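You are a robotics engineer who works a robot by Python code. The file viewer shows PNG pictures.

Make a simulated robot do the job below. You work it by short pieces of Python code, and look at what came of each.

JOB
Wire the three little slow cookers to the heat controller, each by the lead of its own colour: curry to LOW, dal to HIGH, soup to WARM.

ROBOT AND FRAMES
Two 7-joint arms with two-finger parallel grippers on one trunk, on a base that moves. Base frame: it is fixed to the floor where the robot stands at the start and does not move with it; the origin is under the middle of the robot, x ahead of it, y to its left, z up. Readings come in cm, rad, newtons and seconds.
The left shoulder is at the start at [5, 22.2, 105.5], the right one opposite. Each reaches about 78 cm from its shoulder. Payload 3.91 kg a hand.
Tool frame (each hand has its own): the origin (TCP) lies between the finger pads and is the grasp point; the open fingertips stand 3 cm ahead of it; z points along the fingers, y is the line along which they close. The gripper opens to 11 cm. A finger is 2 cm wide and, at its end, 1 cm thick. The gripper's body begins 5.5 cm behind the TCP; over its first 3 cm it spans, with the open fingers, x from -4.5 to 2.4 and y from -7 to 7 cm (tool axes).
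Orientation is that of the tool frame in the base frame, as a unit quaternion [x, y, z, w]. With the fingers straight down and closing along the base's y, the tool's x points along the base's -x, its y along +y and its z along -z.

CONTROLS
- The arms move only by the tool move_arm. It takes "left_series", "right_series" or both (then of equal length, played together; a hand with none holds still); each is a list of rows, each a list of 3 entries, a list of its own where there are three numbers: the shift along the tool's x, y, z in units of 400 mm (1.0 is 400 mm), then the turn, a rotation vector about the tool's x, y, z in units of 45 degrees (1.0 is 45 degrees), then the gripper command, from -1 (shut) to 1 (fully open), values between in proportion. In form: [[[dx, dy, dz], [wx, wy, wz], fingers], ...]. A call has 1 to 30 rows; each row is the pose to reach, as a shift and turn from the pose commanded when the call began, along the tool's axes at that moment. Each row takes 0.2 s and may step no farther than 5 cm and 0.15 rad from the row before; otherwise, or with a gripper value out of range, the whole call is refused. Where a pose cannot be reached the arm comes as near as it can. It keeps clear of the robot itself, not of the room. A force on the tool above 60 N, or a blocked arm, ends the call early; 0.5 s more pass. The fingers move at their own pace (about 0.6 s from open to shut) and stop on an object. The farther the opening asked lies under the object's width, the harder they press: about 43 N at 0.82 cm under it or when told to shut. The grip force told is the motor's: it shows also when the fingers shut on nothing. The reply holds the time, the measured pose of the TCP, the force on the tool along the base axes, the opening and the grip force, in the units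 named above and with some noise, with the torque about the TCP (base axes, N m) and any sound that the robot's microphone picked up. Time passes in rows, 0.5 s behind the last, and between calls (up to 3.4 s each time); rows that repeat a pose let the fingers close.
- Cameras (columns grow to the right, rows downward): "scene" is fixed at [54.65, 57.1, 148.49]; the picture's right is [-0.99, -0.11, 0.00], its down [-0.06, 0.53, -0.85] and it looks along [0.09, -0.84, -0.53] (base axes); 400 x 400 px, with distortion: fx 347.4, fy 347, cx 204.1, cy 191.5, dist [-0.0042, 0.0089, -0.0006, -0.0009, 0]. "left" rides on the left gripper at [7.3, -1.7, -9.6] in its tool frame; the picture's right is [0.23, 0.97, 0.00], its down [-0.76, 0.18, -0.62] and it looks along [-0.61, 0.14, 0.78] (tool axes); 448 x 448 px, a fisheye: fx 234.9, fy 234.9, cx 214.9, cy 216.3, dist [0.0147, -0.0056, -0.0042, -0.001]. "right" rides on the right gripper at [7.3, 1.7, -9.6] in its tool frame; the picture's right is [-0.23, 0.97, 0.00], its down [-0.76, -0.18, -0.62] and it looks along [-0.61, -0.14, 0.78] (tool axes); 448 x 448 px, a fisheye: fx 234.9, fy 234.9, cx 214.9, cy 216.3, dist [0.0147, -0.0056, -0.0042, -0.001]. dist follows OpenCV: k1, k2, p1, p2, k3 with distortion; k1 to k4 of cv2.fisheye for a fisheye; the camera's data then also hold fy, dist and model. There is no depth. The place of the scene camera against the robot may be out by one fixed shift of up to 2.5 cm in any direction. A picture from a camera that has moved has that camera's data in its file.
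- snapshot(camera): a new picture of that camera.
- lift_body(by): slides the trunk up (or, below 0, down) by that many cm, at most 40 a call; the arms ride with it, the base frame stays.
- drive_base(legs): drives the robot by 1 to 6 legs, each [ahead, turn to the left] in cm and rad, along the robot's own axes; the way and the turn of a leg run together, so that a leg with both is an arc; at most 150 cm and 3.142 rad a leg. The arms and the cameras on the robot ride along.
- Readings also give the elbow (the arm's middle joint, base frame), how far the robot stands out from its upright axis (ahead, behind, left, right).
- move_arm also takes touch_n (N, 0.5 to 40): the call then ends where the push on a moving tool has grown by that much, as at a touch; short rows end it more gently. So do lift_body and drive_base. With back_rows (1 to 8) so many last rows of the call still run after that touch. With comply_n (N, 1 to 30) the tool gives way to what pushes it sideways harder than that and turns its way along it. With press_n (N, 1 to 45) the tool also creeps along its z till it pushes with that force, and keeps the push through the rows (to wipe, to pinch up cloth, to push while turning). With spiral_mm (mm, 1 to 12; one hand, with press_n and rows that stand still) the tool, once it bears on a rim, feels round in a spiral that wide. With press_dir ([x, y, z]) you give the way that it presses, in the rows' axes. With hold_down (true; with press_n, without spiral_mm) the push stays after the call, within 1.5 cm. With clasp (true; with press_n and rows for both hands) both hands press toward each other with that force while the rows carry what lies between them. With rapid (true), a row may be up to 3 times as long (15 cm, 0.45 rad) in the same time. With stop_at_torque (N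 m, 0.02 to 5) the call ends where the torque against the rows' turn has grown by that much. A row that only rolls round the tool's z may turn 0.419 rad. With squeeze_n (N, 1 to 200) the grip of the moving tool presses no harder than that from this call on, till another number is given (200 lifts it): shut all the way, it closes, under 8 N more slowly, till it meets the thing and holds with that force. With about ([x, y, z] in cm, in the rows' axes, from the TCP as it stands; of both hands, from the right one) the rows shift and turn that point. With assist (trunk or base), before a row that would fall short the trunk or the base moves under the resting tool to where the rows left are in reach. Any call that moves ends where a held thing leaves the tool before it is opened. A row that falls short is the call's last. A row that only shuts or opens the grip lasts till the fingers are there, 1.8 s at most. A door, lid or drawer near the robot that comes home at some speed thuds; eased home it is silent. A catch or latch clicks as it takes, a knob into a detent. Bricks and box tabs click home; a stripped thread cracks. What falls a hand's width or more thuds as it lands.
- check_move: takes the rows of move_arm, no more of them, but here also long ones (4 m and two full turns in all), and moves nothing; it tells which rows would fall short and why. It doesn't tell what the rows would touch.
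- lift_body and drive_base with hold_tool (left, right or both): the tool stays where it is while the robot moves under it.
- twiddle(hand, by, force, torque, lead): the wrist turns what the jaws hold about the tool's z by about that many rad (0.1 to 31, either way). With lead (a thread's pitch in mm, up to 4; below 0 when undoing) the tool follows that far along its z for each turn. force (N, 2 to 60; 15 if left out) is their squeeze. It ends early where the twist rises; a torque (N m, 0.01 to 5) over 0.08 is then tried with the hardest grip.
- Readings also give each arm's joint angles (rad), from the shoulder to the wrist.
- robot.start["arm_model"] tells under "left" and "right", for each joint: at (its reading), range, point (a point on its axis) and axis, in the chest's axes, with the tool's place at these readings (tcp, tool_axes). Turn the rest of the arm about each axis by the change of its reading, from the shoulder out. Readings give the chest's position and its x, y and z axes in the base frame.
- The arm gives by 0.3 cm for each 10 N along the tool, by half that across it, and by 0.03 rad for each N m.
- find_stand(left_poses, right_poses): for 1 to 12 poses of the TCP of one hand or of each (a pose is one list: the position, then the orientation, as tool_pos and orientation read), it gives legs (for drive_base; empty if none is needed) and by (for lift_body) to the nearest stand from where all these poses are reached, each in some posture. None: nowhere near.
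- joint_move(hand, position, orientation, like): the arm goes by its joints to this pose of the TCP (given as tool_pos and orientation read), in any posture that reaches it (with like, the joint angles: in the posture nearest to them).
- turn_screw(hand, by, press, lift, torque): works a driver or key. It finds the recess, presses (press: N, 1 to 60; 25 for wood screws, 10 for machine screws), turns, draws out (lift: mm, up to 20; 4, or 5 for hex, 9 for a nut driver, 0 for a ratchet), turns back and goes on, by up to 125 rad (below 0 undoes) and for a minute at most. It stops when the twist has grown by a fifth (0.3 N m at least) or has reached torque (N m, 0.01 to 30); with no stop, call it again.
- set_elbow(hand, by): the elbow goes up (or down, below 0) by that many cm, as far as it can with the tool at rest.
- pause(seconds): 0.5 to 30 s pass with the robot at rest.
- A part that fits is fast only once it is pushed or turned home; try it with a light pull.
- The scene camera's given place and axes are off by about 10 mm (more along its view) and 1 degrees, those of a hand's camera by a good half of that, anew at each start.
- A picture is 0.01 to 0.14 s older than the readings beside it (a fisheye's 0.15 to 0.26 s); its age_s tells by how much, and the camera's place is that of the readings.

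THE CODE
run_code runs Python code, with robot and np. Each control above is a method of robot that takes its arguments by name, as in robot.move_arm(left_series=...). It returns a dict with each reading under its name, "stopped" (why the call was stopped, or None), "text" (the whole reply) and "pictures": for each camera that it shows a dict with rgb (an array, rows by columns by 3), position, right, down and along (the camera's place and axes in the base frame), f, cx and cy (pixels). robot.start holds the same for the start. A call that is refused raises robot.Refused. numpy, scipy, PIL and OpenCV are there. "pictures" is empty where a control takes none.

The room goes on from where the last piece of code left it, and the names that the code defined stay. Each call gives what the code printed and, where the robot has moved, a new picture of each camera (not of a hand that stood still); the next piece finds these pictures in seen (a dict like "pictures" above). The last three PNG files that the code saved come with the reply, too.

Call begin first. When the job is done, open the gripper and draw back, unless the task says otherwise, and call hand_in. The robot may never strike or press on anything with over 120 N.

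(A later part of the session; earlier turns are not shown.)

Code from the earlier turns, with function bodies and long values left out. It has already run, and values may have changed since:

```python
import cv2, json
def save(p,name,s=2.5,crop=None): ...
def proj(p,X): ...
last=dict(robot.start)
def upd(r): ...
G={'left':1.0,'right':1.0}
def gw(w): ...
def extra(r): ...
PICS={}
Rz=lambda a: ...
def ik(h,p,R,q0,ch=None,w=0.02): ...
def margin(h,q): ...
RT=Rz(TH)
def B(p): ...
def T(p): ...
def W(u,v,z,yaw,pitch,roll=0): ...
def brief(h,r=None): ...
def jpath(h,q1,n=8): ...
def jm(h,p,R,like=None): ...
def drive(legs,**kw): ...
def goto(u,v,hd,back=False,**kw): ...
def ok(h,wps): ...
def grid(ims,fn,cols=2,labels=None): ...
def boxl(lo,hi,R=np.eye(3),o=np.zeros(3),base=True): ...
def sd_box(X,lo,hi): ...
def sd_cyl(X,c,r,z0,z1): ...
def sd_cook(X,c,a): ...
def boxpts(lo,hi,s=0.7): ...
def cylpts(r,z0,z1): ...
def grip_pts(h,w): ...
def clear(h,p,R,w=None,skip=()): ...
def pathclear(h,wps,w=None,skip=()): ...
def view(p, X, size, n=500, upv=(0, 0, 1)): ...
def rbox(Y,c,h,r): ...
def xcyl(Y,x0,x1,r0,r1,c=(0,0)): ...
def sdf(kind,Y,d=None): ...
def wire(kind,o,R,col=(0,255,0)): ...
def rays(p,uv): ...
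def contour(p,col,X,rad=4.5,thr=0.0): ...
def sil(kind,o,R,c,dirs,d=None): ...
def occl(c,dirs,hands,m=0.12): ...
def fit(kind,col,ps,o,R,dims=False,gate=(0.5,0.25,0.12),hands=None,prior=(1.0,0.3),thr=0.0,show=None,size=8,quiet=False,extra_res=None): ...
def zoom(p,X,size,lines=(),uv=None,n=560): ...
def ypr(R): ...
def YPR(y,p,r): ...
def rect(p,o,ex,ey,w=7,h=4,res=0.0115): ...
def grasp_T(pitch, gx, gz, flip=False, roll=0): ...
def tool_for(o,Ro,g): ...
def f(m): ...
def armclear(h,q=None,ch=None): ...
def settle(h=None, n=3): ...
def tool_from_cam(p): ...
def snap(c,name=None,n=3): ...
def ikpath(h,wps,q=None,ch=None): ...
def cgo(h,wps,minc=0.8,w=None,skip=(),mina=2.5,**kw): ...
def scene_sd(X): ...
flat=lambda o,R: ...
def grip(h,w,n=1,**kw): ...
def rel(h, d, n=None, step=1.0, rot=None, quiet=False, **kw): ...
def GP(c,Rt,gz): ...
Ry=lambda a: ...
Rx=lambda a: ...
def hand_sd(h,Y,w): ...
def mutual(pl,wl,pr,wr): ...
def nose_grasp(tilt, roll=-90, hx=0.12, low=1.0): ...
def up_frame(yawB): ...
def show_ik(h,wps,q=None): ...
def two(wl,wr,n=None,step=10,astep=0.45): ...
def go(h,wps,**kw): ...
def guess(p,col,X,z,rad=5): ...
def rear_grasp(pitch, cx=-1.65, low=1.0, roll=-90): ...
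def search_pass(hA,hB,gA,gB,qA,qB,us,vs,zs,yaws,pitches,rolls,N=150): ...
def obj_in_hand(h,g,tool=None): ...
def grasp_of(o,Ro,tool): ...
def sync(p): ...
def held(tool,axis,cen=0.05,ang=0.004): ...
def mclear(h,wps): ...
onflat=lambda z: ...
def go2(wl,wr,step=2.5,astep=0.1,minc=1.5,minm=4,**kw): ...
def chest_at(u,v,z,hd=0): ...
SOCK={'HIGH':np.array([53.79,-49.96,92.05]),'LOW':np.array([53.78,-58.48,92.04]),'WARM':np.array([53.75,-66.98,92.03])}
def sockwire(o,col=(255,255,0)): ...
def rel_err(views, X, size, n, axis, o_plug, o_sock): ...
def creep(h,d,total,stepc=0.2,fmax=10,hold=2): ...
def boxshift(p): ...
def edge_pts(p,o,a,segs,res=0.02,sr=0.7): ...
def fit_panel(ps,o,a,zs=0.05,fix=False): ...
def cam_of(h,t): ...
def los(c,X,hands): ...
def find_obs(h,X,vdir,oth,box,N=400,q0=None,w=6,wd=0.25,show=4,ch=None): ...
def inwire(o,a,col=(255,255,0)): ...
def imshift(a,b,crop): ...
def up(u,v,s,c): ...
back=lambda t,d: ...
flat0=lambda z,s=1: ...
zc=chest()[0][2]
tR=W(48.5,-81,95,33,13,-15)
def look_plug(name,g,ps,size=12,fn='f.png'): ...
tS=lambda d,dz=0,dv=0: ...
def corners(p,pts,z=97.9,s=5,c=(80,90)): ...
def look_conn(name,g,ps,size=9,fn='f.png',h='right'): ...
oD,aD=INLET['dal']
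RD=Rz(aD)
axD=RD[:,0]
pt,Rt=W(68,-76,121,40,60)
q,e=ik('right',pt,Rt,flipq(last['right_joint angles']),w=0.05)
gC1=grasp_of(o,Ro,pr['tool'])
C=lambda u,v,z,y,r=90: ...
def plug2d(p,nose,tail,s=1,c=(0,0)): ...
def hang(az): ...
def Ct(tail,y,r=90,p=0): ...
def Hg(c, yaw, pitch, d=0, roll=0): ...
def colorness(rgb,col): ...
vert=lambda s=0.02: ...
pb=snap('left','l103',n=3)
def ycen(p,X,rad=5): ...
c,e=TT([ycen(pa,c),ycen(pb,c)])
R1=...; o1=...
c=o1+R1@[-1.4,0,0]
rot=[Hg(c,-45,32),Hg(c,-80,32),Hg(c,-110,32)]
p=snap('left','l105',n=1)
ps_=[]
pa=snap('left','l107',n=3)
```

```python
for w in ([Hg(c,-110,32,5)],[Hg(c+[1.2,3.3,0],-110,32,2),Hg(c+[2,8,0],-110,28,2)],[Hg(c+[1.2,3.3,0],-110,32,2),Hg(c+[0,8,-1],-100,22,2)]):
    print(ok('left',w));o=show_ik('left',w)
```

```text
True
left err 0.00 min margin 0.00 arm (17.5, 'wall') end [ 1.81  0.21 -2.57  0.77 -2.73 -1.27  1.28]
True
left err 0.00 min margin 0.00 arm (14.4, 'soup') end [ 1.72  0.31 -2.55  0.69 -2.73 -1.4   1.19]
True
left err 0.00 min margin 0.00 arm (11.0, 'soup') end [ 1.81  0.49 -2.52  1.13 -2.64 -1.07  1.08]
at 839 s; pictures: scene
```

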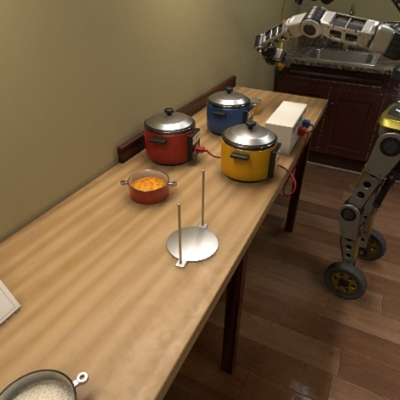

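```python
cgo('left',[Hg(c+[1.2,3.3,0],-110,32,2),Hg(c+[0,8,-1],-100,22,2),Hg(c+[-6,12,-1],-85,18,2)],step=1.0)
pa2=snap('left','l108',n=3)
o1,R1=fit('plug','Y',[pa,pa2],o1,hang(165),thr=0.0,gate=(0.8,0.4,0.2),prior=(0.3,0.3),extra_res=vert(0.03),show='f.png');print(R1.round(2))
pt,Rt=Hg(c+[-3,6,0],-45,36,12);q,e=ik('left',pt,Rt,np.array([1.5,0.9,-1.55,2.1,-2.0,1.0,0.7]),w=0.05);print(q.round(2),e);jpath('left',q)
```

```text
left T [ 68.48 -88.63 105.91] yaw -85.0 pitch 18.0 ytilt 0.1 F [ 0.3  0.3 -0.2] Tq [ 0.02 -0.    0.  ] w 5.96 0.0 q [ 1.94  0.88 -2.51  1.75 -2.52 -0.61  0.83] elb [ 52. -54. 130.] stop None
plug o [  74.79 -104.44  104.16] ypr [-92.7  88.  110.8] n [208, 105] med res 0.064 
[[-0.   -0.4  -0.92]
 [-0.03 -0.92  0.4 ]
 [-1.    0.03 -0.01]]
[ 1.5   1.04 -1.44  2.36 -2.27  0.98  0.94] 0.00010222440510066523
0.00 tcp [ 68. -89. 106.] wr [ 67. -71. 112.] elb [ 52. -54. 130.]
0.14 tcp [ 69. -91. 107.] wr [ 65. -74. 113.] elb [ 52. -54. 128.]
0.29 tcp [ 68. -93. 108.] wr [ 63. -76. 114.] elb [ 51. -53. 127.]
0.43 tcp [ 68. -94. 109.] wr [ 62. -78. 116.] elb [ 51. -53. 126.]
0.57 tcp [ 67. -94. 110.] wr [ 59. -79. 119.] elb [ 51. -52. 125.]
0.71 tcp [ 66. -94. 112.] wr [ 57. -80. 121.] elb [ 51. -52. 125.]
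0.86 tcp [ 65. -92. 113.] wr [ 55. -80. 123.] elb [ 50. -51. 124.]
1.00 tcp [ 64. -90. 114.] wr [ 53. -80. 125.] elb [ 50. -51. 123.]
at 844 s; pictures: scene, left, f.png
```

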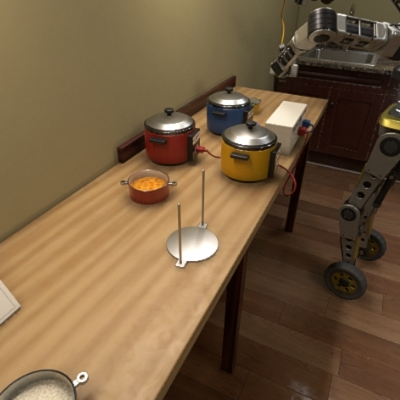

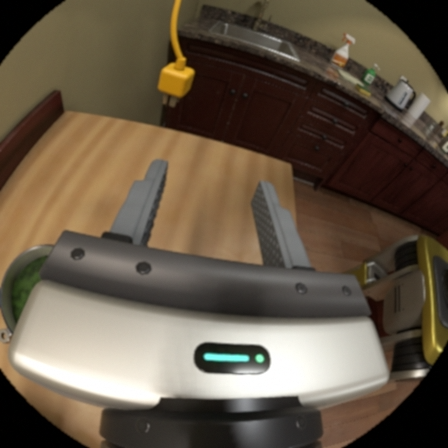

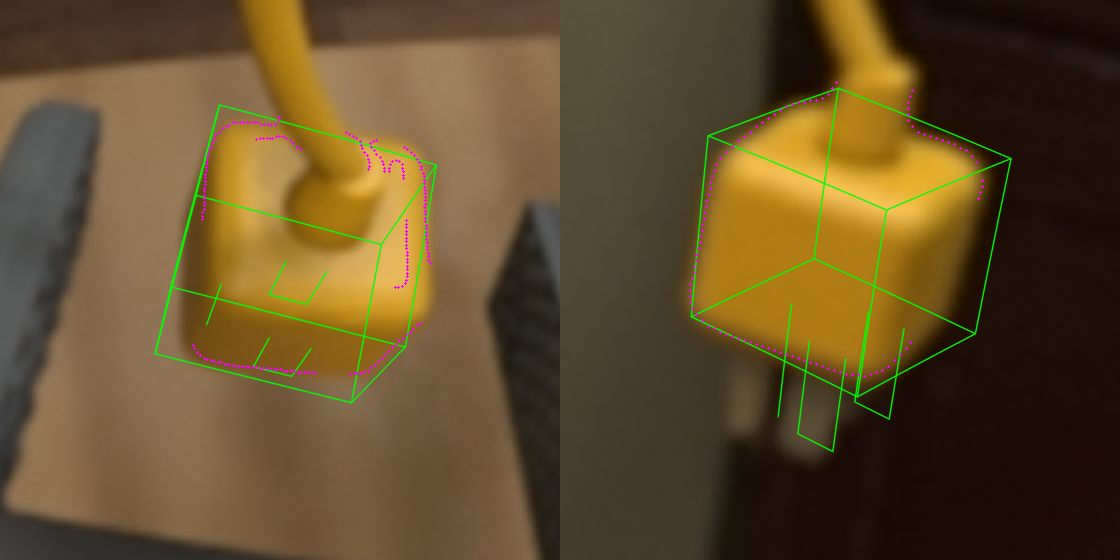

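```python
jm('left',pt,Rt,q)
g_=rear_grasp(57,-0.35,low=1.05,roll=0);gM=(g_[0],g_[1]@Rz(180))
oh=np.array([74.8,-104.45,104.25]);Rh=hang(171)
tM=tool_for(oh,Rh,gM);print(T(tM[0]),ypr(RT.T@tM[1]))
wps=[Hg(c,-25,35,9),back(tM,4.5)]
o=show_ik('left',wps+[tM]);print(mclear('left',wps+[tM]))
G['left']=gw(5.0);cgo('left',wps,step=1.0,g=gw(5.0))
pb=snap('left','l109',n=3)
grid([zoom(p,oh+[0,0,1],8,wire('plug',oh,Rh)) for p in (pa,pa2,pb)],'f.png',3)
```

```text
left T [ 63.76 -90.39 114.23] yaw -45.1 pitch 35.8 ytilt 0.0 F [0.1 0.1 0.1] Tq [-0.   -0.02  0.  ] w 5.96 0.1 q [ 1.48  1.04 -1.42  2.36 -2.27  0.99  0.94] elb [ 50. -51. 123.] stop None
[  72.814 -104.135  107.073] [ -9. -57. 180.]
left err 0.00 min margin 0.10 arm (15.0, 'box') end [ 1.37  0.23 -1.56  1.67 -2.77  1.49  1.54]
(5.78, 'cam', 'body')
left T [  69.2  -103.54  109.6 ] yaw -8.9 pitch 33.1 ytilt 0.1 F [-0.3  1.5  0.2] Tq [ 0.02  0.01 -0.01] w 5.21 0.1 q [ 1.46  0.25 -1.6   1.82 -2.68  1.61  1.63] elb [ 58. -72. 120.] stop None
at 852 s; pictures: scene, left, f.png
```

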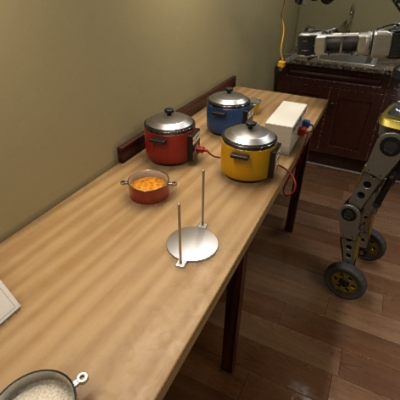

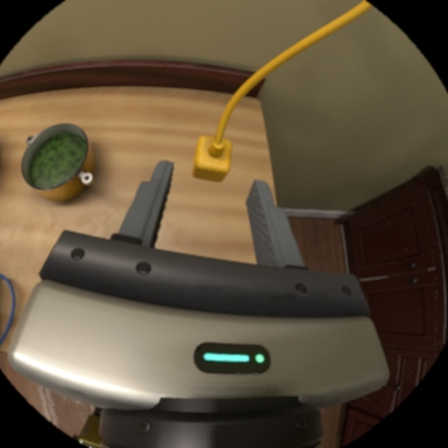

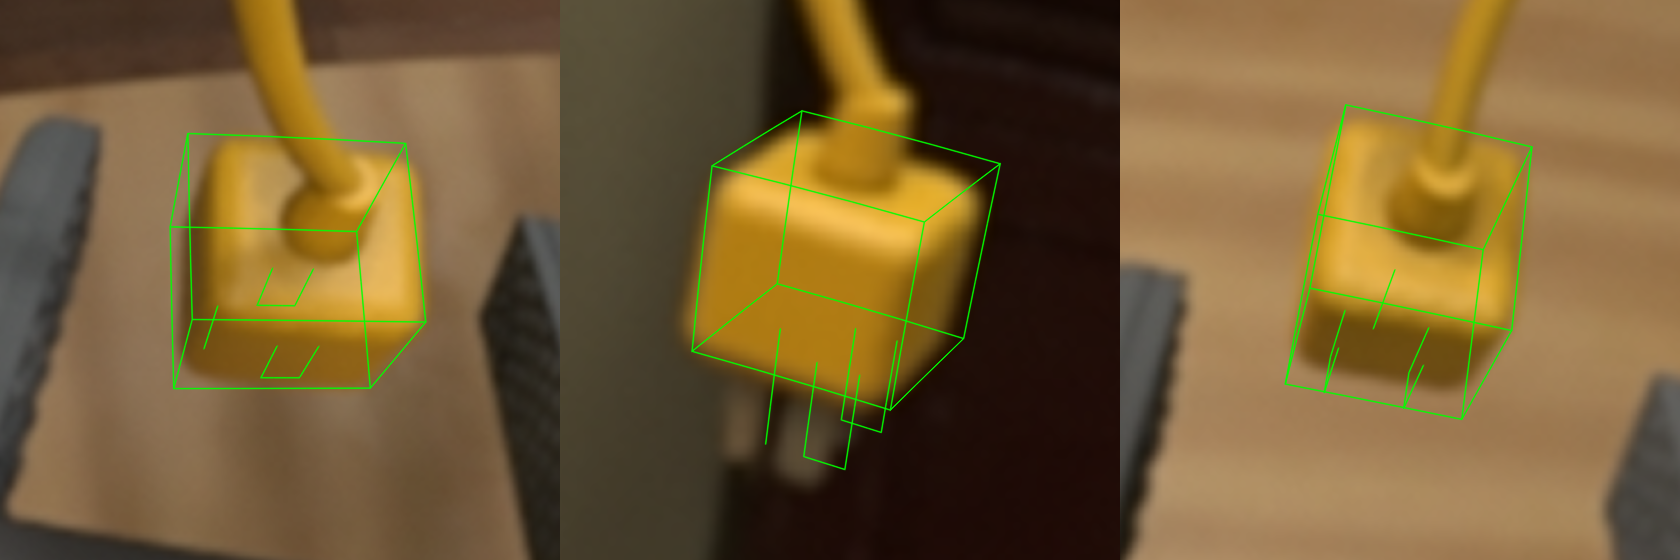

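```python
g_=rear_grasp(50,-0.4,low=1.05,roll=0);gM=(g_[0],g_[1]@Rz(180))
Rh=hang(171)@Ry(7);print(Rh.round(2))
oh=np.array([74.8,-104.45,105.7])+Rh[:,0]*1.4
grid([zoom(p,oh+[0,0,1],8,wire('plug',oh,Rh)) for p in (pa,pa2,pb)],'f.png',3)
assert Rh[0,0]>0
sync(pb);tM=tool_for(oh,Rh,gM);print(T(tM[0]),ypr(RT.T@tM[1]))
cgo('left',[back(tM,3),tM],step=0.6)
grip('left',0,n=4,squeeze_n=10);grip('left',0,n=3,squeeze_n=200);brief('left')
pl=snap('left','l110')
o,Ro=obj_in_hand('left',gM,pl['tool']);grid([zoom(pl,o+[0,0,1],8,wire('plug',o,Ro))],'f2.png',1)
```

```text
[[ 0.12 -0.16 -0.98]
 [-0.02 -0.99  0.16]
 [-0.99  0.   -0.12]]
[  72.742 -104.124  107.151] [ -9. -57. 180.]
left T [  72.73 -104.02  107.14] yaw -9.2 pitch 33.1 ytilt -0.0 F [ 0.5  0.5 -0.2] Tq [ 0.01  0.   -0.01] w 5.21 0.0 q [ 1.46  0.24 -1.67  1.68 -2.69  1.46  1.63] elb [ 58. -73. 121.] stop None
left T [  72.71 -104.07  107.12] yaw -9.1 pitch 33.1 ytilt 0.0 F [-0.3 -0.7 -0.5] Tq [ 0.01  0.03 -0.02] w 2.65 42.0 q [ 1.46  0.23 -1.66  1.68 -2.69  1.47  1.63] elb [ 58. -73. 121.] stop None
at 858 s; pictures: scene, left, f.png, f2.png
```

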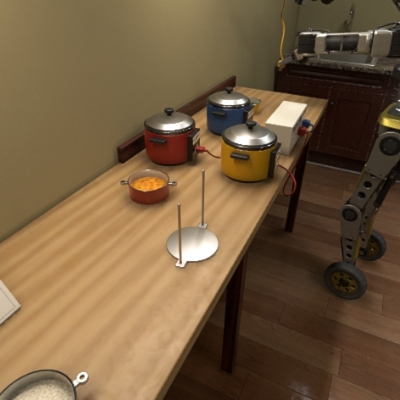

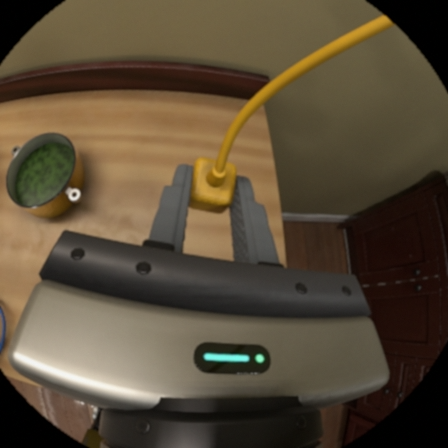

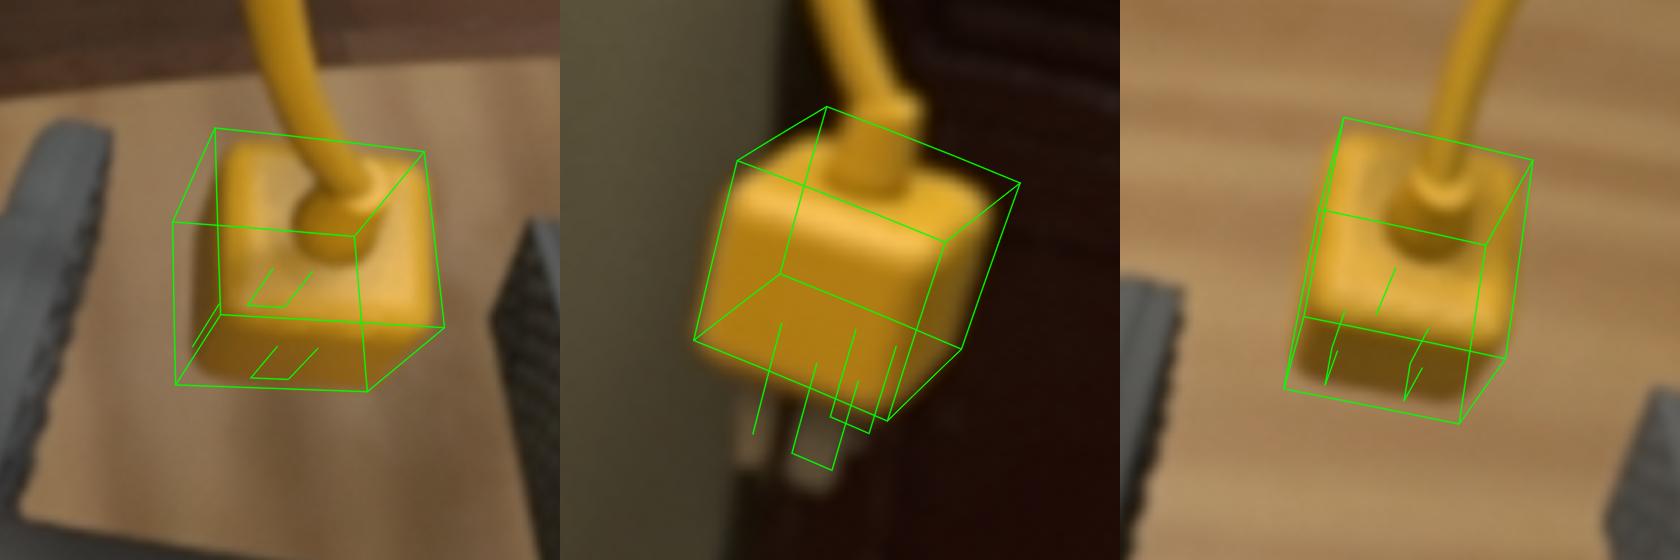

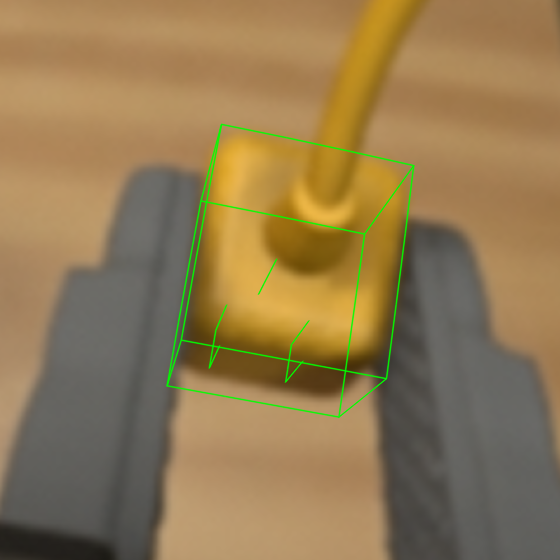

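```python
wl=[W(71,-100,110,-35,48),W(69,-96,113,-70,66),W(67,-93,115,-110,88),W(66,-92,116,-150,108),W(66,-91,118,-190,125)]
wr=[W(74,-113,134,20,5,-70),W(70,-122,126,10,25,-35),W(67,-123,122,10,35,-10),W(66,-121,122,10,35,0),W(66,-118,122,10,35,0)]
for h,w in(('left',wl),('right',wr)):
    o=show_ik(h,w)
    for x in o[::2]: print('  ',x[0].round(2),round(x[1],2))
for a,b in zip(wl,wr): print(mutual(a,2.7,b,1.6)[0],np.linalg.norm(a[0]-b[0]).round(1),ypr(obj_in_hand('left',gM,a)[1]))
```

```text
left err 0.00 min margin 0.23 arm (18.4, 'box') end [ 1.88  0.66 -1.58  2.06 -1.88  1.53 -1.7 ]
   [ 1.5   0.35 -1.63  1.77 -2.56  1.34  1.47] 0.0
   [ 1.56  0.53 -1.57  1.84 -2.19  1.15  1.04] 0.0
   [ 1.61  0.61 -1.48  1.75 -1.72  1.19  0.36] 0.0
   [ 1.65  0.57 -1.44  1.62 -1.48  1.41 -0.13] 0.0
   [ 1.7   0.5  -1.46  1.54 -1.42  1.62 -0.48] 0.0
   [ 1.76  0.45 -1.51  1.55 -1.46  1.74 -0.78] 0.0
   [ 1.81  0.44 -1.55  1.65 -1.56  1.77 -1.04] 0.0
   [ 1.85  0.49 -1.58  1.8  -1.68  1.73 -1.29] 0.0
   [ 1.87  0.59 -1.58  1.98 -1.82  1.61 -1.55] 0.0
right err 0.00 min margin 0.00 arm (40.9, 'table') end [ 2.52  0.76 -2.43  2.06  1.17 -0.53 -1.95]
   [ 2.35  0.39 -2.22  1.73 -0.26 -0.52 -2.16] 0.0
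   [ 2.41  0.54 -2.31  1.8  -0.11 -0.41 -2.09] 0.0
   [ 2.52  0.61 -2.46  1.86  0.12 -0.33 -2.  ] 0.0
   [ 2.59  0.66 -2.57  1.91  0.58 -0.29 -2.14] 0.0
   [ 2.58  0.76 -2.57  1.95  1.17 -0.36 -2.4 ] 0.0
   [ 2.56  0.82 -2.49  2.04  1.25 -0.48 -2.09] 0.0
(12.69, 'cam', 'body') 27.5 [145.  82.  -0.]
(17.69, 'cam', 'body') 29.1 [110.  64.  -0.]
(14.86, 'cam', 'body') 30.8 [70. 42. -0.]
(14.03, 'cam', 'body') 29.6 [30. 22.  0.]
(14.27, 'body', 'body') 27.3 [-10.   5.   0.]
at 858 s; pictures: none, as the robot has not moved
```

```python
wr[1]=W(70,-122,126,10,32,-40)
go2(wl[:2],wr[:2],step=1.2,astep=0.06)
r=upd(robot.set_elbow(hand='right',by=-10));extra(r);brief('right')
ps=snap('scene','s71');save(ps,'s.png',4,(220,0,400,140))
```

```text
left T [ 68.88 -95.96 113.07] yaw -69.9 pitch 66.2 ytilt -0.0 F [-1.2 -0.3 -0.4] Tq [ 0.03 -0.03 -0.02] w 2.65 42.4 q [ 1.67  0.61 -1.5   1.67 -1.51  1.28  0.07] elb [ 56. -62. 126.] stop None
right T [  69.87 -121.91  125.94] yaw 33.8 pitch 39.0 ytilt 32.7 F [ 0.1  0.7 -0.5] Tq [ 0.04 -0.02 -0.05] w 1.59 42.8 q [ 2.6   0.68 -2.57  1.85  1.52 -0.34 -2.98] elb [  28. -135.  143.] stop None
  >> right hand out of reach, approached as far as the arm can: row 1
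right T [  69.88 -121.92  125.93] yaw 33.9 pitch 39.1 ytilt 32.8 F [0.7 0.5 0.2] Tq [ 0.01 -0.02 -0.02] w 1.59 42.8 q [ 2.49  0.79 -2.38  1.85  1.44 -0.48 -3.  ] elb [  29. -138.  141.] stop None
at 865 s; pictures: scene, right, left, s.png
```

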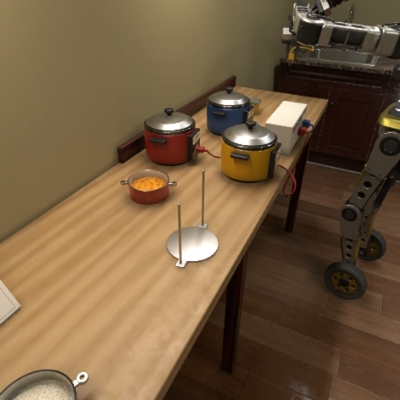

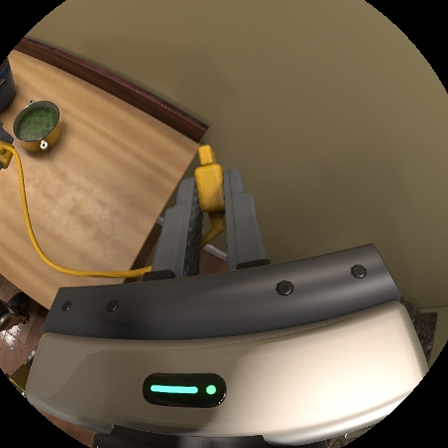

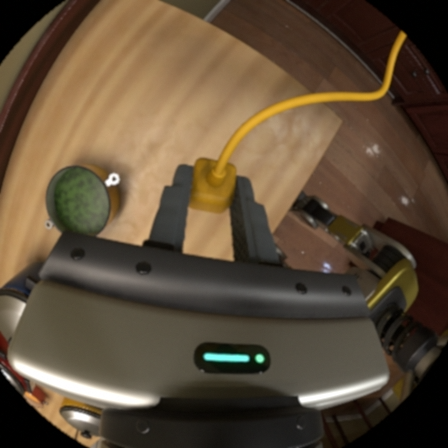

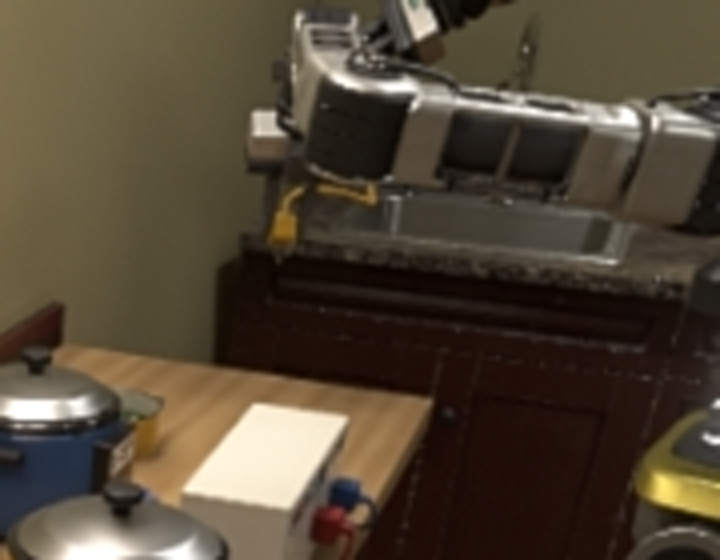

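```python
cgo('right',[W(68,-122,123,10,38,0)],step=1.2,astep=0.06)
r=upd(robot.set_elbow(hand='right',by=-10));extra(r);brief('right')
wr2=[W(67,-122,122,10,38,0),W(66,-121,122,10,35,0),W(66,-117,121,15,30,0)]
go2(wl[2:],wr2,step=1.2,astep=0.07)
pl=snap('left','l111');pr=snap('right','r99')
```

```text
right T [  68.03 -122.12  122.77] yaw 10.0 pitch 37.8 ytilt 0.2 F [ 0.9  0.3 -0.5] Tq [-0.   -0.04 -0.02] w 1.59 43.0 q [ 2.31  0.9  -2.16  1.9   1.41 -0.7  -2.39] elb [  29. -140.  137.] stop None
right T [  68.07 -122.12  122.76] yaw 10.0 pitch 37.8 ytilt 0.3 F [ 0.6  0.4 -0.6] Tq [-0.01  0.02 -0.06] w 1.59 43.1 q [ 1.69  0.98 -1.37  1.9   1.22 -1.06 -2.51] elb [  32. -142.  127.] stop None
left T [ 66.07 -91.11 118.04] yaw 169.7 pitch 125.0 ytilt 0.4 F [ 0.1  0.  -0.4] Tq [-0.04 -0.03  0.09] w 2.65 42.2 q [ 1.92  0.65 -1.62  2.05 -1.86  1.51 -1.7 ] elb [ 54. -60. 132.] stop None
right T [  65.97 -116.85  121.12] yaw 14.9 pitch 30.2 ytilt -0.5 F [-0.6  0.5 -0.1] Tq [-0.01  0.02 -0.04] w 1.59 42.7 q [ 1.59  1.   -1.36  2.1   1.01 -0.94 -2.32] elb [  31. -142.  125.] stop None
at 877 s; pictures: scene, right, left
```

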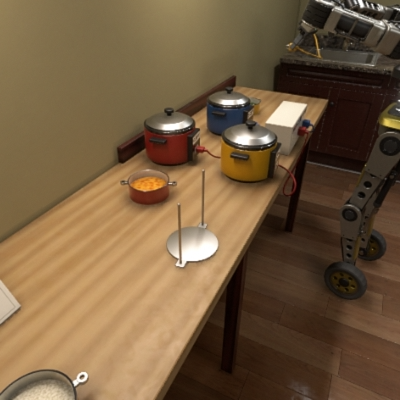

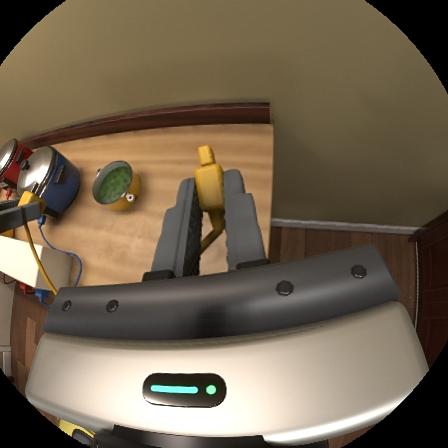

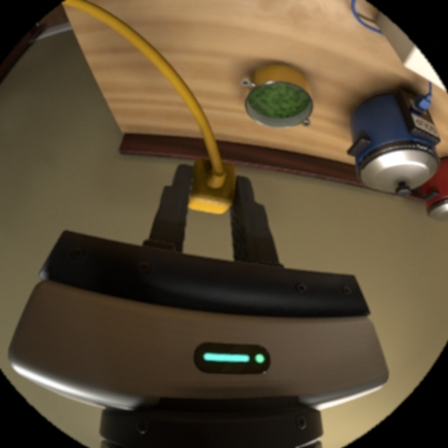

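```python
SH=np.array([53.75,-50.1,92.05]);RH=Rz(1.7)
qL=np.array(last['left_joint angles']);qRb=np.array([0.9,0.8,-1.5,1.7,-1.3,-0.8,-2.3])
tH=lambda d:tool_for(SH-RH[:,0]*d,RH,gM);tD=lambda d:tool_for(oD-axD*d,RD,gC1)
print(clear('left',*tH(0),w=2.7)[:3],clear('right',*tD(0),w=1.6)[:4])
res=[]
for bu in (0,8,16):
  for bv in (-40,-25,-10,5,20):
    for hd in (0,-15,-30,-45):
        ch=chest_at(bu,bv,zc,hd)
        a=[ik('left',*tH(d),qL,ch,w=0.03) for d in (0,9)];b=[ik('right',*tD(d),qRb,ch,w=0.03) for d in (0,8)]
        ml=min(margin('left',x[0]).min()-x[1]*3 for x in a);mr=min(min(margin('right',x[0]).min(),abs(x[0][5]))-x[1]*3 for x in b)
        res.append((round(min(ml,mr),2),round(ml,2),round(mr,2),bu,bv,hd,a[0][0].round(2),b[0][0].round(2)))
for r_ in sorted(res,key=lambda t:-t[0])[:6]: print(*r_)
for r_ in sorted(res,key=lambda t:-t[2])[:4]: print(*r_)
```

```text
[(0.48, 'fing', 'box'), (4.0, 'fing', 'table'), (4.19, 'motor', 'box')] [(0.54, 'fing', 'dal'), (2.14, 'fing', 'table'), (2.9, 'body', 'table'), (4.95, 'cam', 'table')]
-2.09 0.07 -2.09 8 -10 -45 [ 1.37 -0.22 -1.9   0.73 -2.17  1.44 -1.2 ] [ 0.49 -0.4  -1.57  0.88 -1.09 -1.45 -2.88]
-2.71 -2.71 -0.0 16 -10 -45 [ 1.31 -0.29 -1.79  0.84 -2.3   1.61 -1.08] [ 0.38 -0.18 -1.61  1.25 -1.18 -1.59 -3.  ]
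-4.97 -0.0 -4.97 8 -25 -15 [ 1.38 -0.36 -1.94  1.08 -2.28  1.43 -1.2 ] [ 0.55 -0.4  -1.57  0.85 -0.89 -1.91 -2.85]
-4.99 -4.99 -2.76 16 -25 -15 [ 1.29 -0.4  -1.88  1.25 -2.38  1.64 -1.07] [ 0.26 -0.35 -1.43  1.02 -1.3  -1.95 -2.97]
-5.6 0.07 -5.6 16 -25 -30 [ 1.38 -0.14 -1.92  1.49 -2.27  1.7  -0.84] [ 0.21 -0.4  -1.57  1.02 -1.31 -1.79 -2.99]
-11.3 0.09 -11.3 16 -25 -45 [ 1.38  0.16 -1.9   1.73 -2.25  1.81 -0.66] [ 0.04 -0.4  -1.58  1.04 -1.52 -1.53 -3.  ]
-134.0 -134.0 0.41 0 20 0 [ 1.08 -0.4  -1.57  1.05 -2.78  0.86 -1.58] [ 0.56  0.89 -1.23  1.41 -0.66 -1.42 -2.59]
-115.06 -115.06 0.35 16 20 -15 [ 1.11 -0.4  -1.57  1.04 -2.73  1.06 -1.4 ] [ 0.49  0.93 -1.38  1.74 -0.83 -1.54 -2.61]
-112.07 -112.07 0.34 8 20 -15 [ 1.18 -0.4  -1.57  0.93 -2.67  0.99 -1.45] [ 0.63  0.76 -1.35  1.5  -0.76 -1.41 -2.66]
-112.37 -112.37 0.33 0 20 -15 [ 1.23 -0.4  -1.57  0.81 -2.62  0.91 -1.52] [ 0.73  0.54 -1.29  1.15 -0.77 -1.24 -2.67]
at 877 s; pictures: none, as the robot has not moved
```

```python
tDr=lambda d:tool_for(oD-axD*d,RD@Rx(180),gC1)
def hand_lines(h,t,w=1.6):
    L=[]
    for k,v in grip_pts(h,w).items():
        if k=='wrist': continue
        L+=[(l,(0,255,255) if k=='cam' else (0,255,0)) for l in boxl(v.min(0),v.max(0),RT.T@t[1],T(t[0]))]
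    return L
L=hand_lines('right',tDr(0))
ims=[zoom(PICS[n],np.array([50,-41,89.]),36,L,n=700) for n in('l76','r71')]
grid(ims,'f.png',2)
```

```text
at 877 s; pictures: f.png
```

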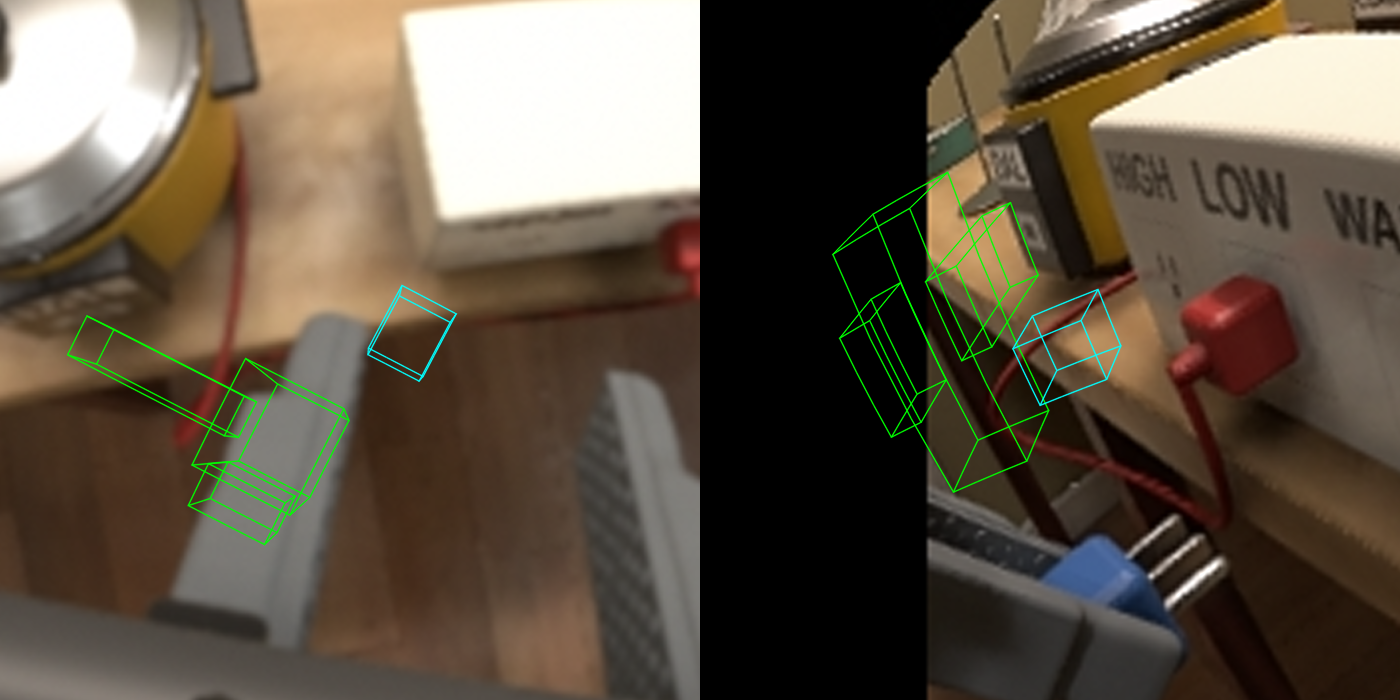

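```python
qRb=np.array([1.0,0.8,-1.8,1.6,-1.3,-0.6,-0.2])
res=[]
for bu in (-5,0,5):
  for bv in (-50,-40,-30):
    for hd in (-10,0,10):
        ch=chest_at(bu,bv,zc,hd)
        a=[ik('left',*tH(d),qL,ch,w=0.03) for d in (0,9)];b=[ik('right',*tDr(d),qRb,ch,w=0.03) for d in (0,8)]
        ml=min(margin('left',x[0]).min()-x[1]*3 for x in a);mr=min(min(margin('right',x[0]).min(),abs(x[0][5]))-x[1]*3 for x in b)
        res.append((round(min(ml,mr),2),round(ml,2),round(mr,2),bu,bv,hd,a[0][0].round(2),b[0][0].round(2)))
for r_ in sorted(res,key=lambda t:-t[0])[:8]: print(*r_)
ch=chest_at(0,-45,zc,0)
ob=find_obs('right',SH+np.array([-1,0,0]),[0.45,0.8,-0.35],[(tH(0),2.7),(tH(3),2.7),(tH(9),2.7)],[(36,48),(-72,-56),(92,104),(10,70),(0,40),(-30,30)],q0=np.array([1.0,1.0,-1.8,1.8,-1.3,-0.6,-1.0]),w=1.6,ch=ch,show=6)
```

```text
0.34 0.41 0.34 0 -40 -10 [ 1.41  0.08 -1.91  1.47 -2.42  1.35 -1.28] [ 0.48 -0.06 -0.91  1.03 -0.71  0.35 -0.54]
0.33 0.33 0.53 5 -40 -10 [ 1.4   0.07 -1.92  1.63 -2.45  1.47 -1.16] [ 0.93  0.14 -1.85  1.28 -1.59 -0.54  1.09]
0.32 0.32 0.57 0 -50 10 [ 1.4  -0.03 -1.91  1.43 -2.45  1.17 -1.49] [ 0.86  0.18 -1.65  1.16 -1.4  -0.58  0.88]
0.31 0.31 0.49 -5 -50 10 [ 1.4  -0.1  -1.9   1.18 -2.37  1.04 -1.64] [ 0.89  0.11 -1.59  0.92 -1.68 -0.5   1.2 ]
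0.3 0.3 0.35 0 -50 0 [ 1.41  0.19 -1.91  1.61 -2.49  1.26 -1.38] [ 0.87 -0.05 -1.69  0.94 -1.63 -0.49  1.12]
0.29 0.29 0.63 5 -50 10 [ 1.4   0.01 -1.93  1.64 -2.51  1.3  -1.36] [ 0.78  0.23 -1.63  1.35 -1.29 -0.63  0.64]
0.27 0.27 0.43 5 -50 0 [ 1.4   0.21 -1.93  1.79 -2.54  1.39 -1.26] [ 0.83  0.03 -1.72  1.17 -1.39 -0.56  0.8 ]
0.25 0.25 0.57 0 -40 0 [ 1.4  -0.15 -1.92  1.28 -2.38  1.25 -1.39] [ 0.95  0.26 -1.81  1.24 -1.59 -0.58  1.15]
at 877 s; pictures: none, as the robot has not moved
```

```python
drive([[-20,0]])
goto(0,-46,0)
settle(n=2);brief('left');brief('right')
pl=snap('left','l112');pr=snap('right','r100')
```

```text
stop None
robot u,v,hd [ -1.  -87.6] -12.3 chest [ -1.  -88.1 124.3] out [55.1, 29.3, 44.6, 52.5] [-48.4, -0.2]
legs 100.88511898484967 41.60477252160041 -88.67745244501411
stop None
robot u,v,hd [ -1.6 -46.1] 1.4 chest [ -1.7 -46.1 124.3] out [55.1, 29.3, 44.6, 52.5] [-48.4, -0.2]
left T [ 44.13 -33.76 118.07] yaw -176.6 pitch 125.1 ytilt 0.4 F [-0.3 -0.3 -1. ] Tq [-0.04 -0.01  0.02] w 2.65 42.2 q [ 1.92  0.65 -1.62  2.05 -1.86  1.51 -1.7 ] elb [ 26.  -7. 133.] stop None
right T [ 50.2  -58.83 121.1 ] yaw 28.6 pitch 30.2 ytilt -0.4 F [ 1.1  1.  -0.2] Tq [ 0.01  0.03 -0.04] w 1.59 42.9 q [ 1.59  1.   -1.36  2.1   1.   -0.94 -2.33] elb [ 22. -92. 125.] stop None
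at 891 s; pictures: scene, right, left
```

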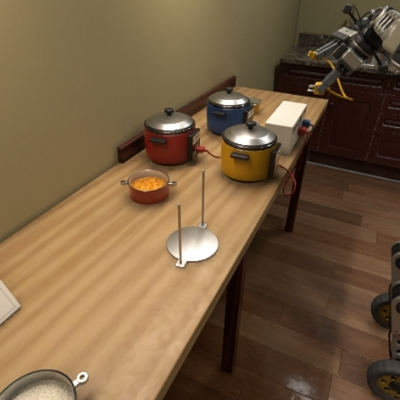

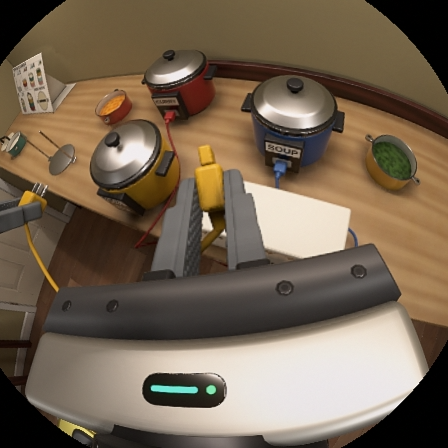

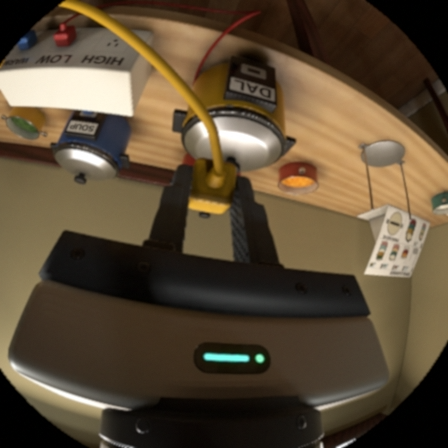

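```python
for a in [(44,-65,97,38,15,-10),(43,-66,96,45,12,-10),(44,-64,98,40,22,-10),(43,-66,95,50,8,0)]:
    t=W(*a);cp=cam_of('right',t);print(a,proj(cp,B(SH)).round(0),proj(cp,B(SH-[10,0,0])).round(0),T(cp['position']).round(0),[mutual(tH(d),2.7,t,1.6)[0] for d in(0,10)],round(los(cp,SH-[1,0,0],[('left',tH(3),2.7)]),1))
tR=W(43,-66,96,45,12,-10)
wl=[W(41,-42,108,181.7,128),tH(10)];wr=[W(45,-67,110,38,22,0),tR]
for h,w in(('left',wl),('right',wr)):
    o=show_ik(h,w);print(min(abs(x[0][5]) for x in o))
```

```text
Traceback (most recent call last):
  File "code197", line 2, in <module>
    t=W(*a);cp=cam_of('right',t);print(a,proj(cp,B(SH)).round(0),proj(cp,B(SH-[10,0,0])).round(0),T(cp['position']).round(0),[mutual(tH(d),2.7,t,1.6)[0] for d in(0,10)],round(los(cp,SH-[1,0,0],[('left',tH(3),2.7)]),1))
                                                                                                                                                                               ~~~^^^^^^^^^^^^^^^^^^^^^^^^^^^^^^^^^^^^
  File "code89", line 7, in los
    L=np.linspace(c,X,60)[3:-5];d=min(v.min() for v in scene_sd(L).values())
      ~~~~~~~~~~~^^^^^^^^
TypeError: unsupported operand type(s) for -: 'float' and 'dict'
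at 891 s; pictures: none, as the robot has not moved
```

```python
for a in [(44,-65,97,38,15,-10),(43,-66,96,45,12,-10),(44,-64,98,40,22,-10),(43,-66,95,50,8,0)]:
    t=W(*a);cp=cam_of('right',t);print(a,proj(cp,B(SH)).round(0),proj(cp,B(SH-[10,0,0])).round(0),T(cp['position']).round(0),[mutual(tH(d),2.7,t,1.6)[0] for d in(0,10)],round(los(T(cp['position']),SH-[1,0,0],[('left',tH(3),2.7)]),1))
tR=W(43,-66,96,45,12,-10)
wl=[W(41,-42,108,181.7,128),tH(10)];wr=[W(45,-67,110,38,22,0),tR]
for h,w in(('left',wl),('right',wr)):
    o=show_ik(h,w);print(min(abs(x[0][5]) for x in o))
```

```text
(44, -65, 97, 38, 15, -10) [167. 129.] [100. 179.] [ 39. -70. 107.] [(4.22, 'body', 'fing'), (4.7, 'body', 'body')] 1.4
(43, -66, 96, 45, 12, -10) [186. 120.] [115. 158.] [ 38. -72. 105.] [(5.36, 'body', 'fing'), (6.79, 'body', 'body')] 1.3
(44, -64, 98, 40, 22, -10) [177. 120.] [110. 174.] [ 40. -68. 108.] [(3.21, 'body', 'fing'), (3.77, 'body', 'body')] 1.1
(43, -66, 95, 50, 8, 0) [200. 123.] [132. 166.] [ 39. -73. 104.] [(5.52, 'body', 'fing'), (7.74, 'body', 'body')] 1.3
left err 0.00 min margin 0.38 arm (21.4, 'dal') end [ 1.43  0.02 -1.97  1.75 -2.48  1.44 -1.16]
1.4380945448930165
right err 0.00 min margin 0.29 arm (20.0, 'table') end [ 0.1   1.11 -0.68  1.9   0.06  0.17 -2.49]
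0.0463517552653224
at 891 s; pictures: none, as the robot has not moved
```

```python
tR=W(44,-65.5,96,38,6,-10)
wl=[W(42,-40,110,182,127),W(40,-46,100,181.7,130),tH(10)];wr=[W(46,-66,112,12,24,0),W(44,-68,102,15,8,-5),tR]
o=show_ik('right',wr);print(min(abs(x[0][5]) for x in o))
go2(wl,wr,minm=3,step=1.8)
settle(n=2)
pl=snap('left','l113');pr=snap('right','r101')
SOCK0=dict(SOCK);SOCK['HIGH']=SH
o,Ro,X=look_plug('HIGH',gM,[pl,pr],20)
```

```text
right err 0.00 min margin 0.14 arm (19.8, 'table') end [ 0.86  1.18 -1.69  1.89 -1.62 -0.57 -0.61]
0.5726816611017075
left T [ 40.55 -50.54  94.19] yaw -178.3 pitch 129.8 ytilt -0.2 F [ 0.2  0.1 -0.3] Tq [-0.04 -0.01  0.01] w 2.65 42.4 q [ 1.43  0.02 -1.97  1.76 -2.48  1.44 -1.16] elb [ 32. -24. 119.] stop None
right T [ 43.92 -65.52  96.25] yaw 39.3 pitch 6.2 ytilt 10.1 F [-0.4 -0.1 -0.4] Tq [-0.01  0.05  0.01] w 1.59 42.6 q [ 0.77  1.19 -1.58  1.9  -1.65 -0.53 -0.61] elb [ 14. -95. 115.] stop None
plug [ 43.62 -50.4   92.39] [ 1.6  0.1 -0.3] sock [ 53.75 -50.1   92.05]
at 896 s; pictures: scene, right, left, f.png
```

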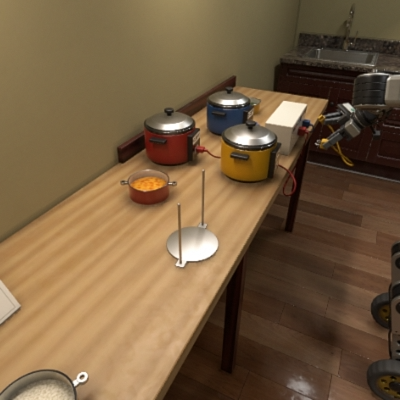

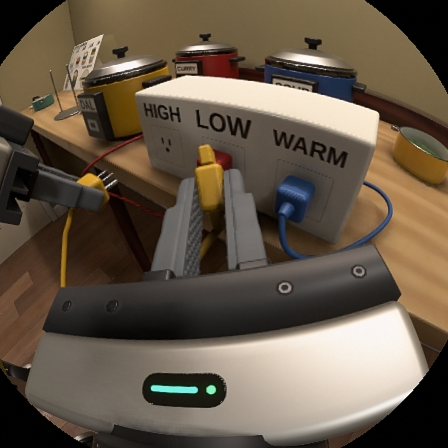

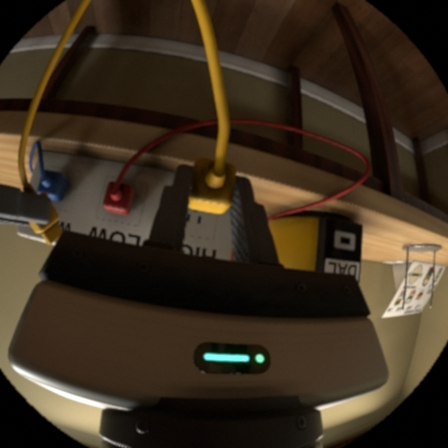

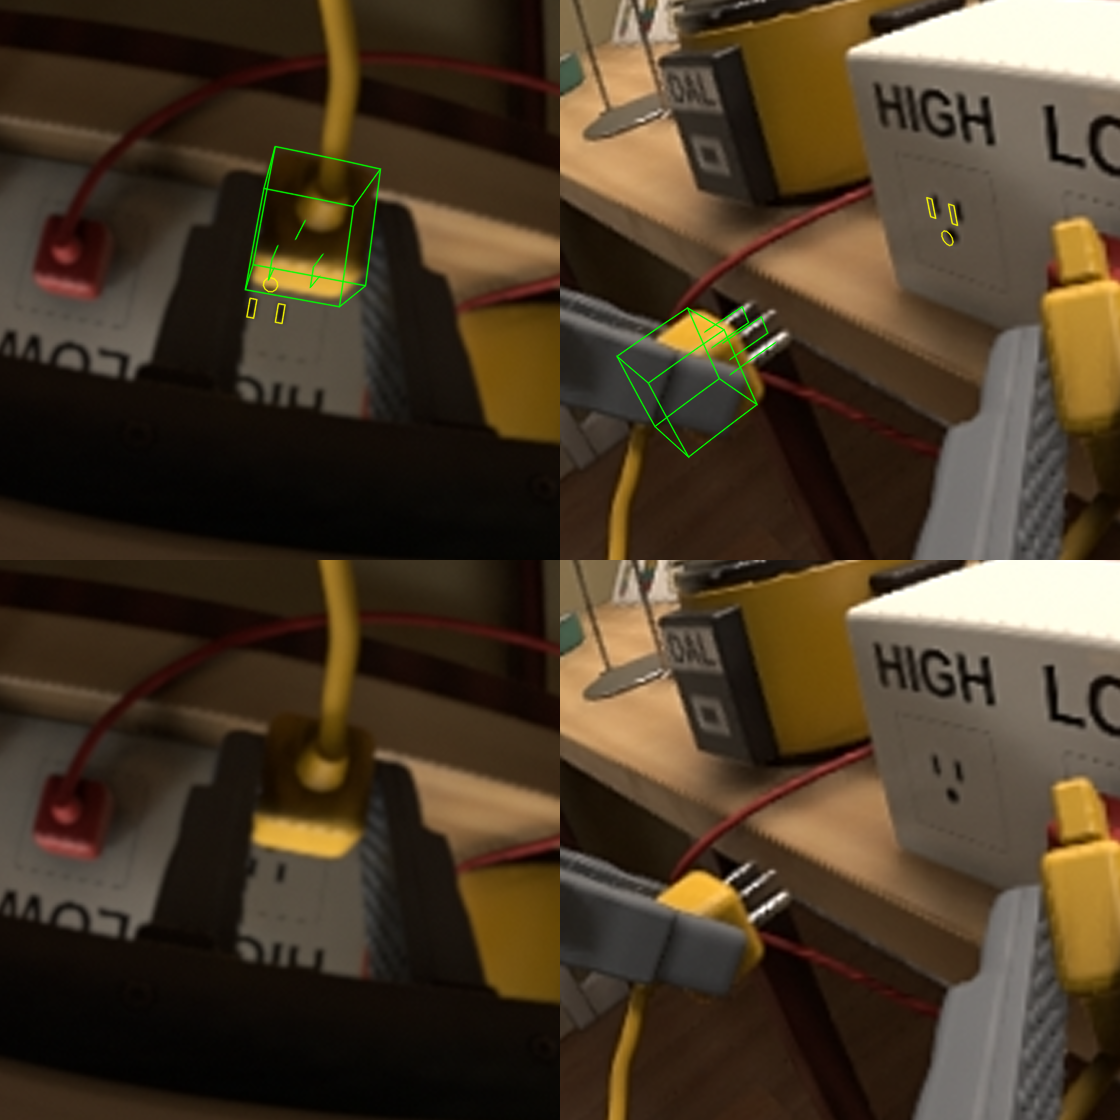

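```python
pr=snap('right','r102',n=6);pl=snap('left','l114',n=6)
o,Ro=obj_in_hand('left',gM,pl['tool'])
def bright(p,k): 
    q=dict(p);q['rgb']=np.clip(p['rgb'].astype(float)*k,0,255).astype(np.uint8);return q
grid([zoom(pr,o,7,wire('plug',o,Ro),n=600),zoom(pr,o,7,n=600),zoom(pr,SH,7,sockwire(SH),n=600),zoom(bright(pl,2),SH,7,sockwire(SH),n=600)],'f.png',2)
print(o,T(pr['position']),T(pl['position']))
```

```text
[ 43.618 -50.401  92.387] [ 37.573 -71.59  105.064] [ 27.818 -52.537  97.265]
at 896 s; pictures: f.png
```

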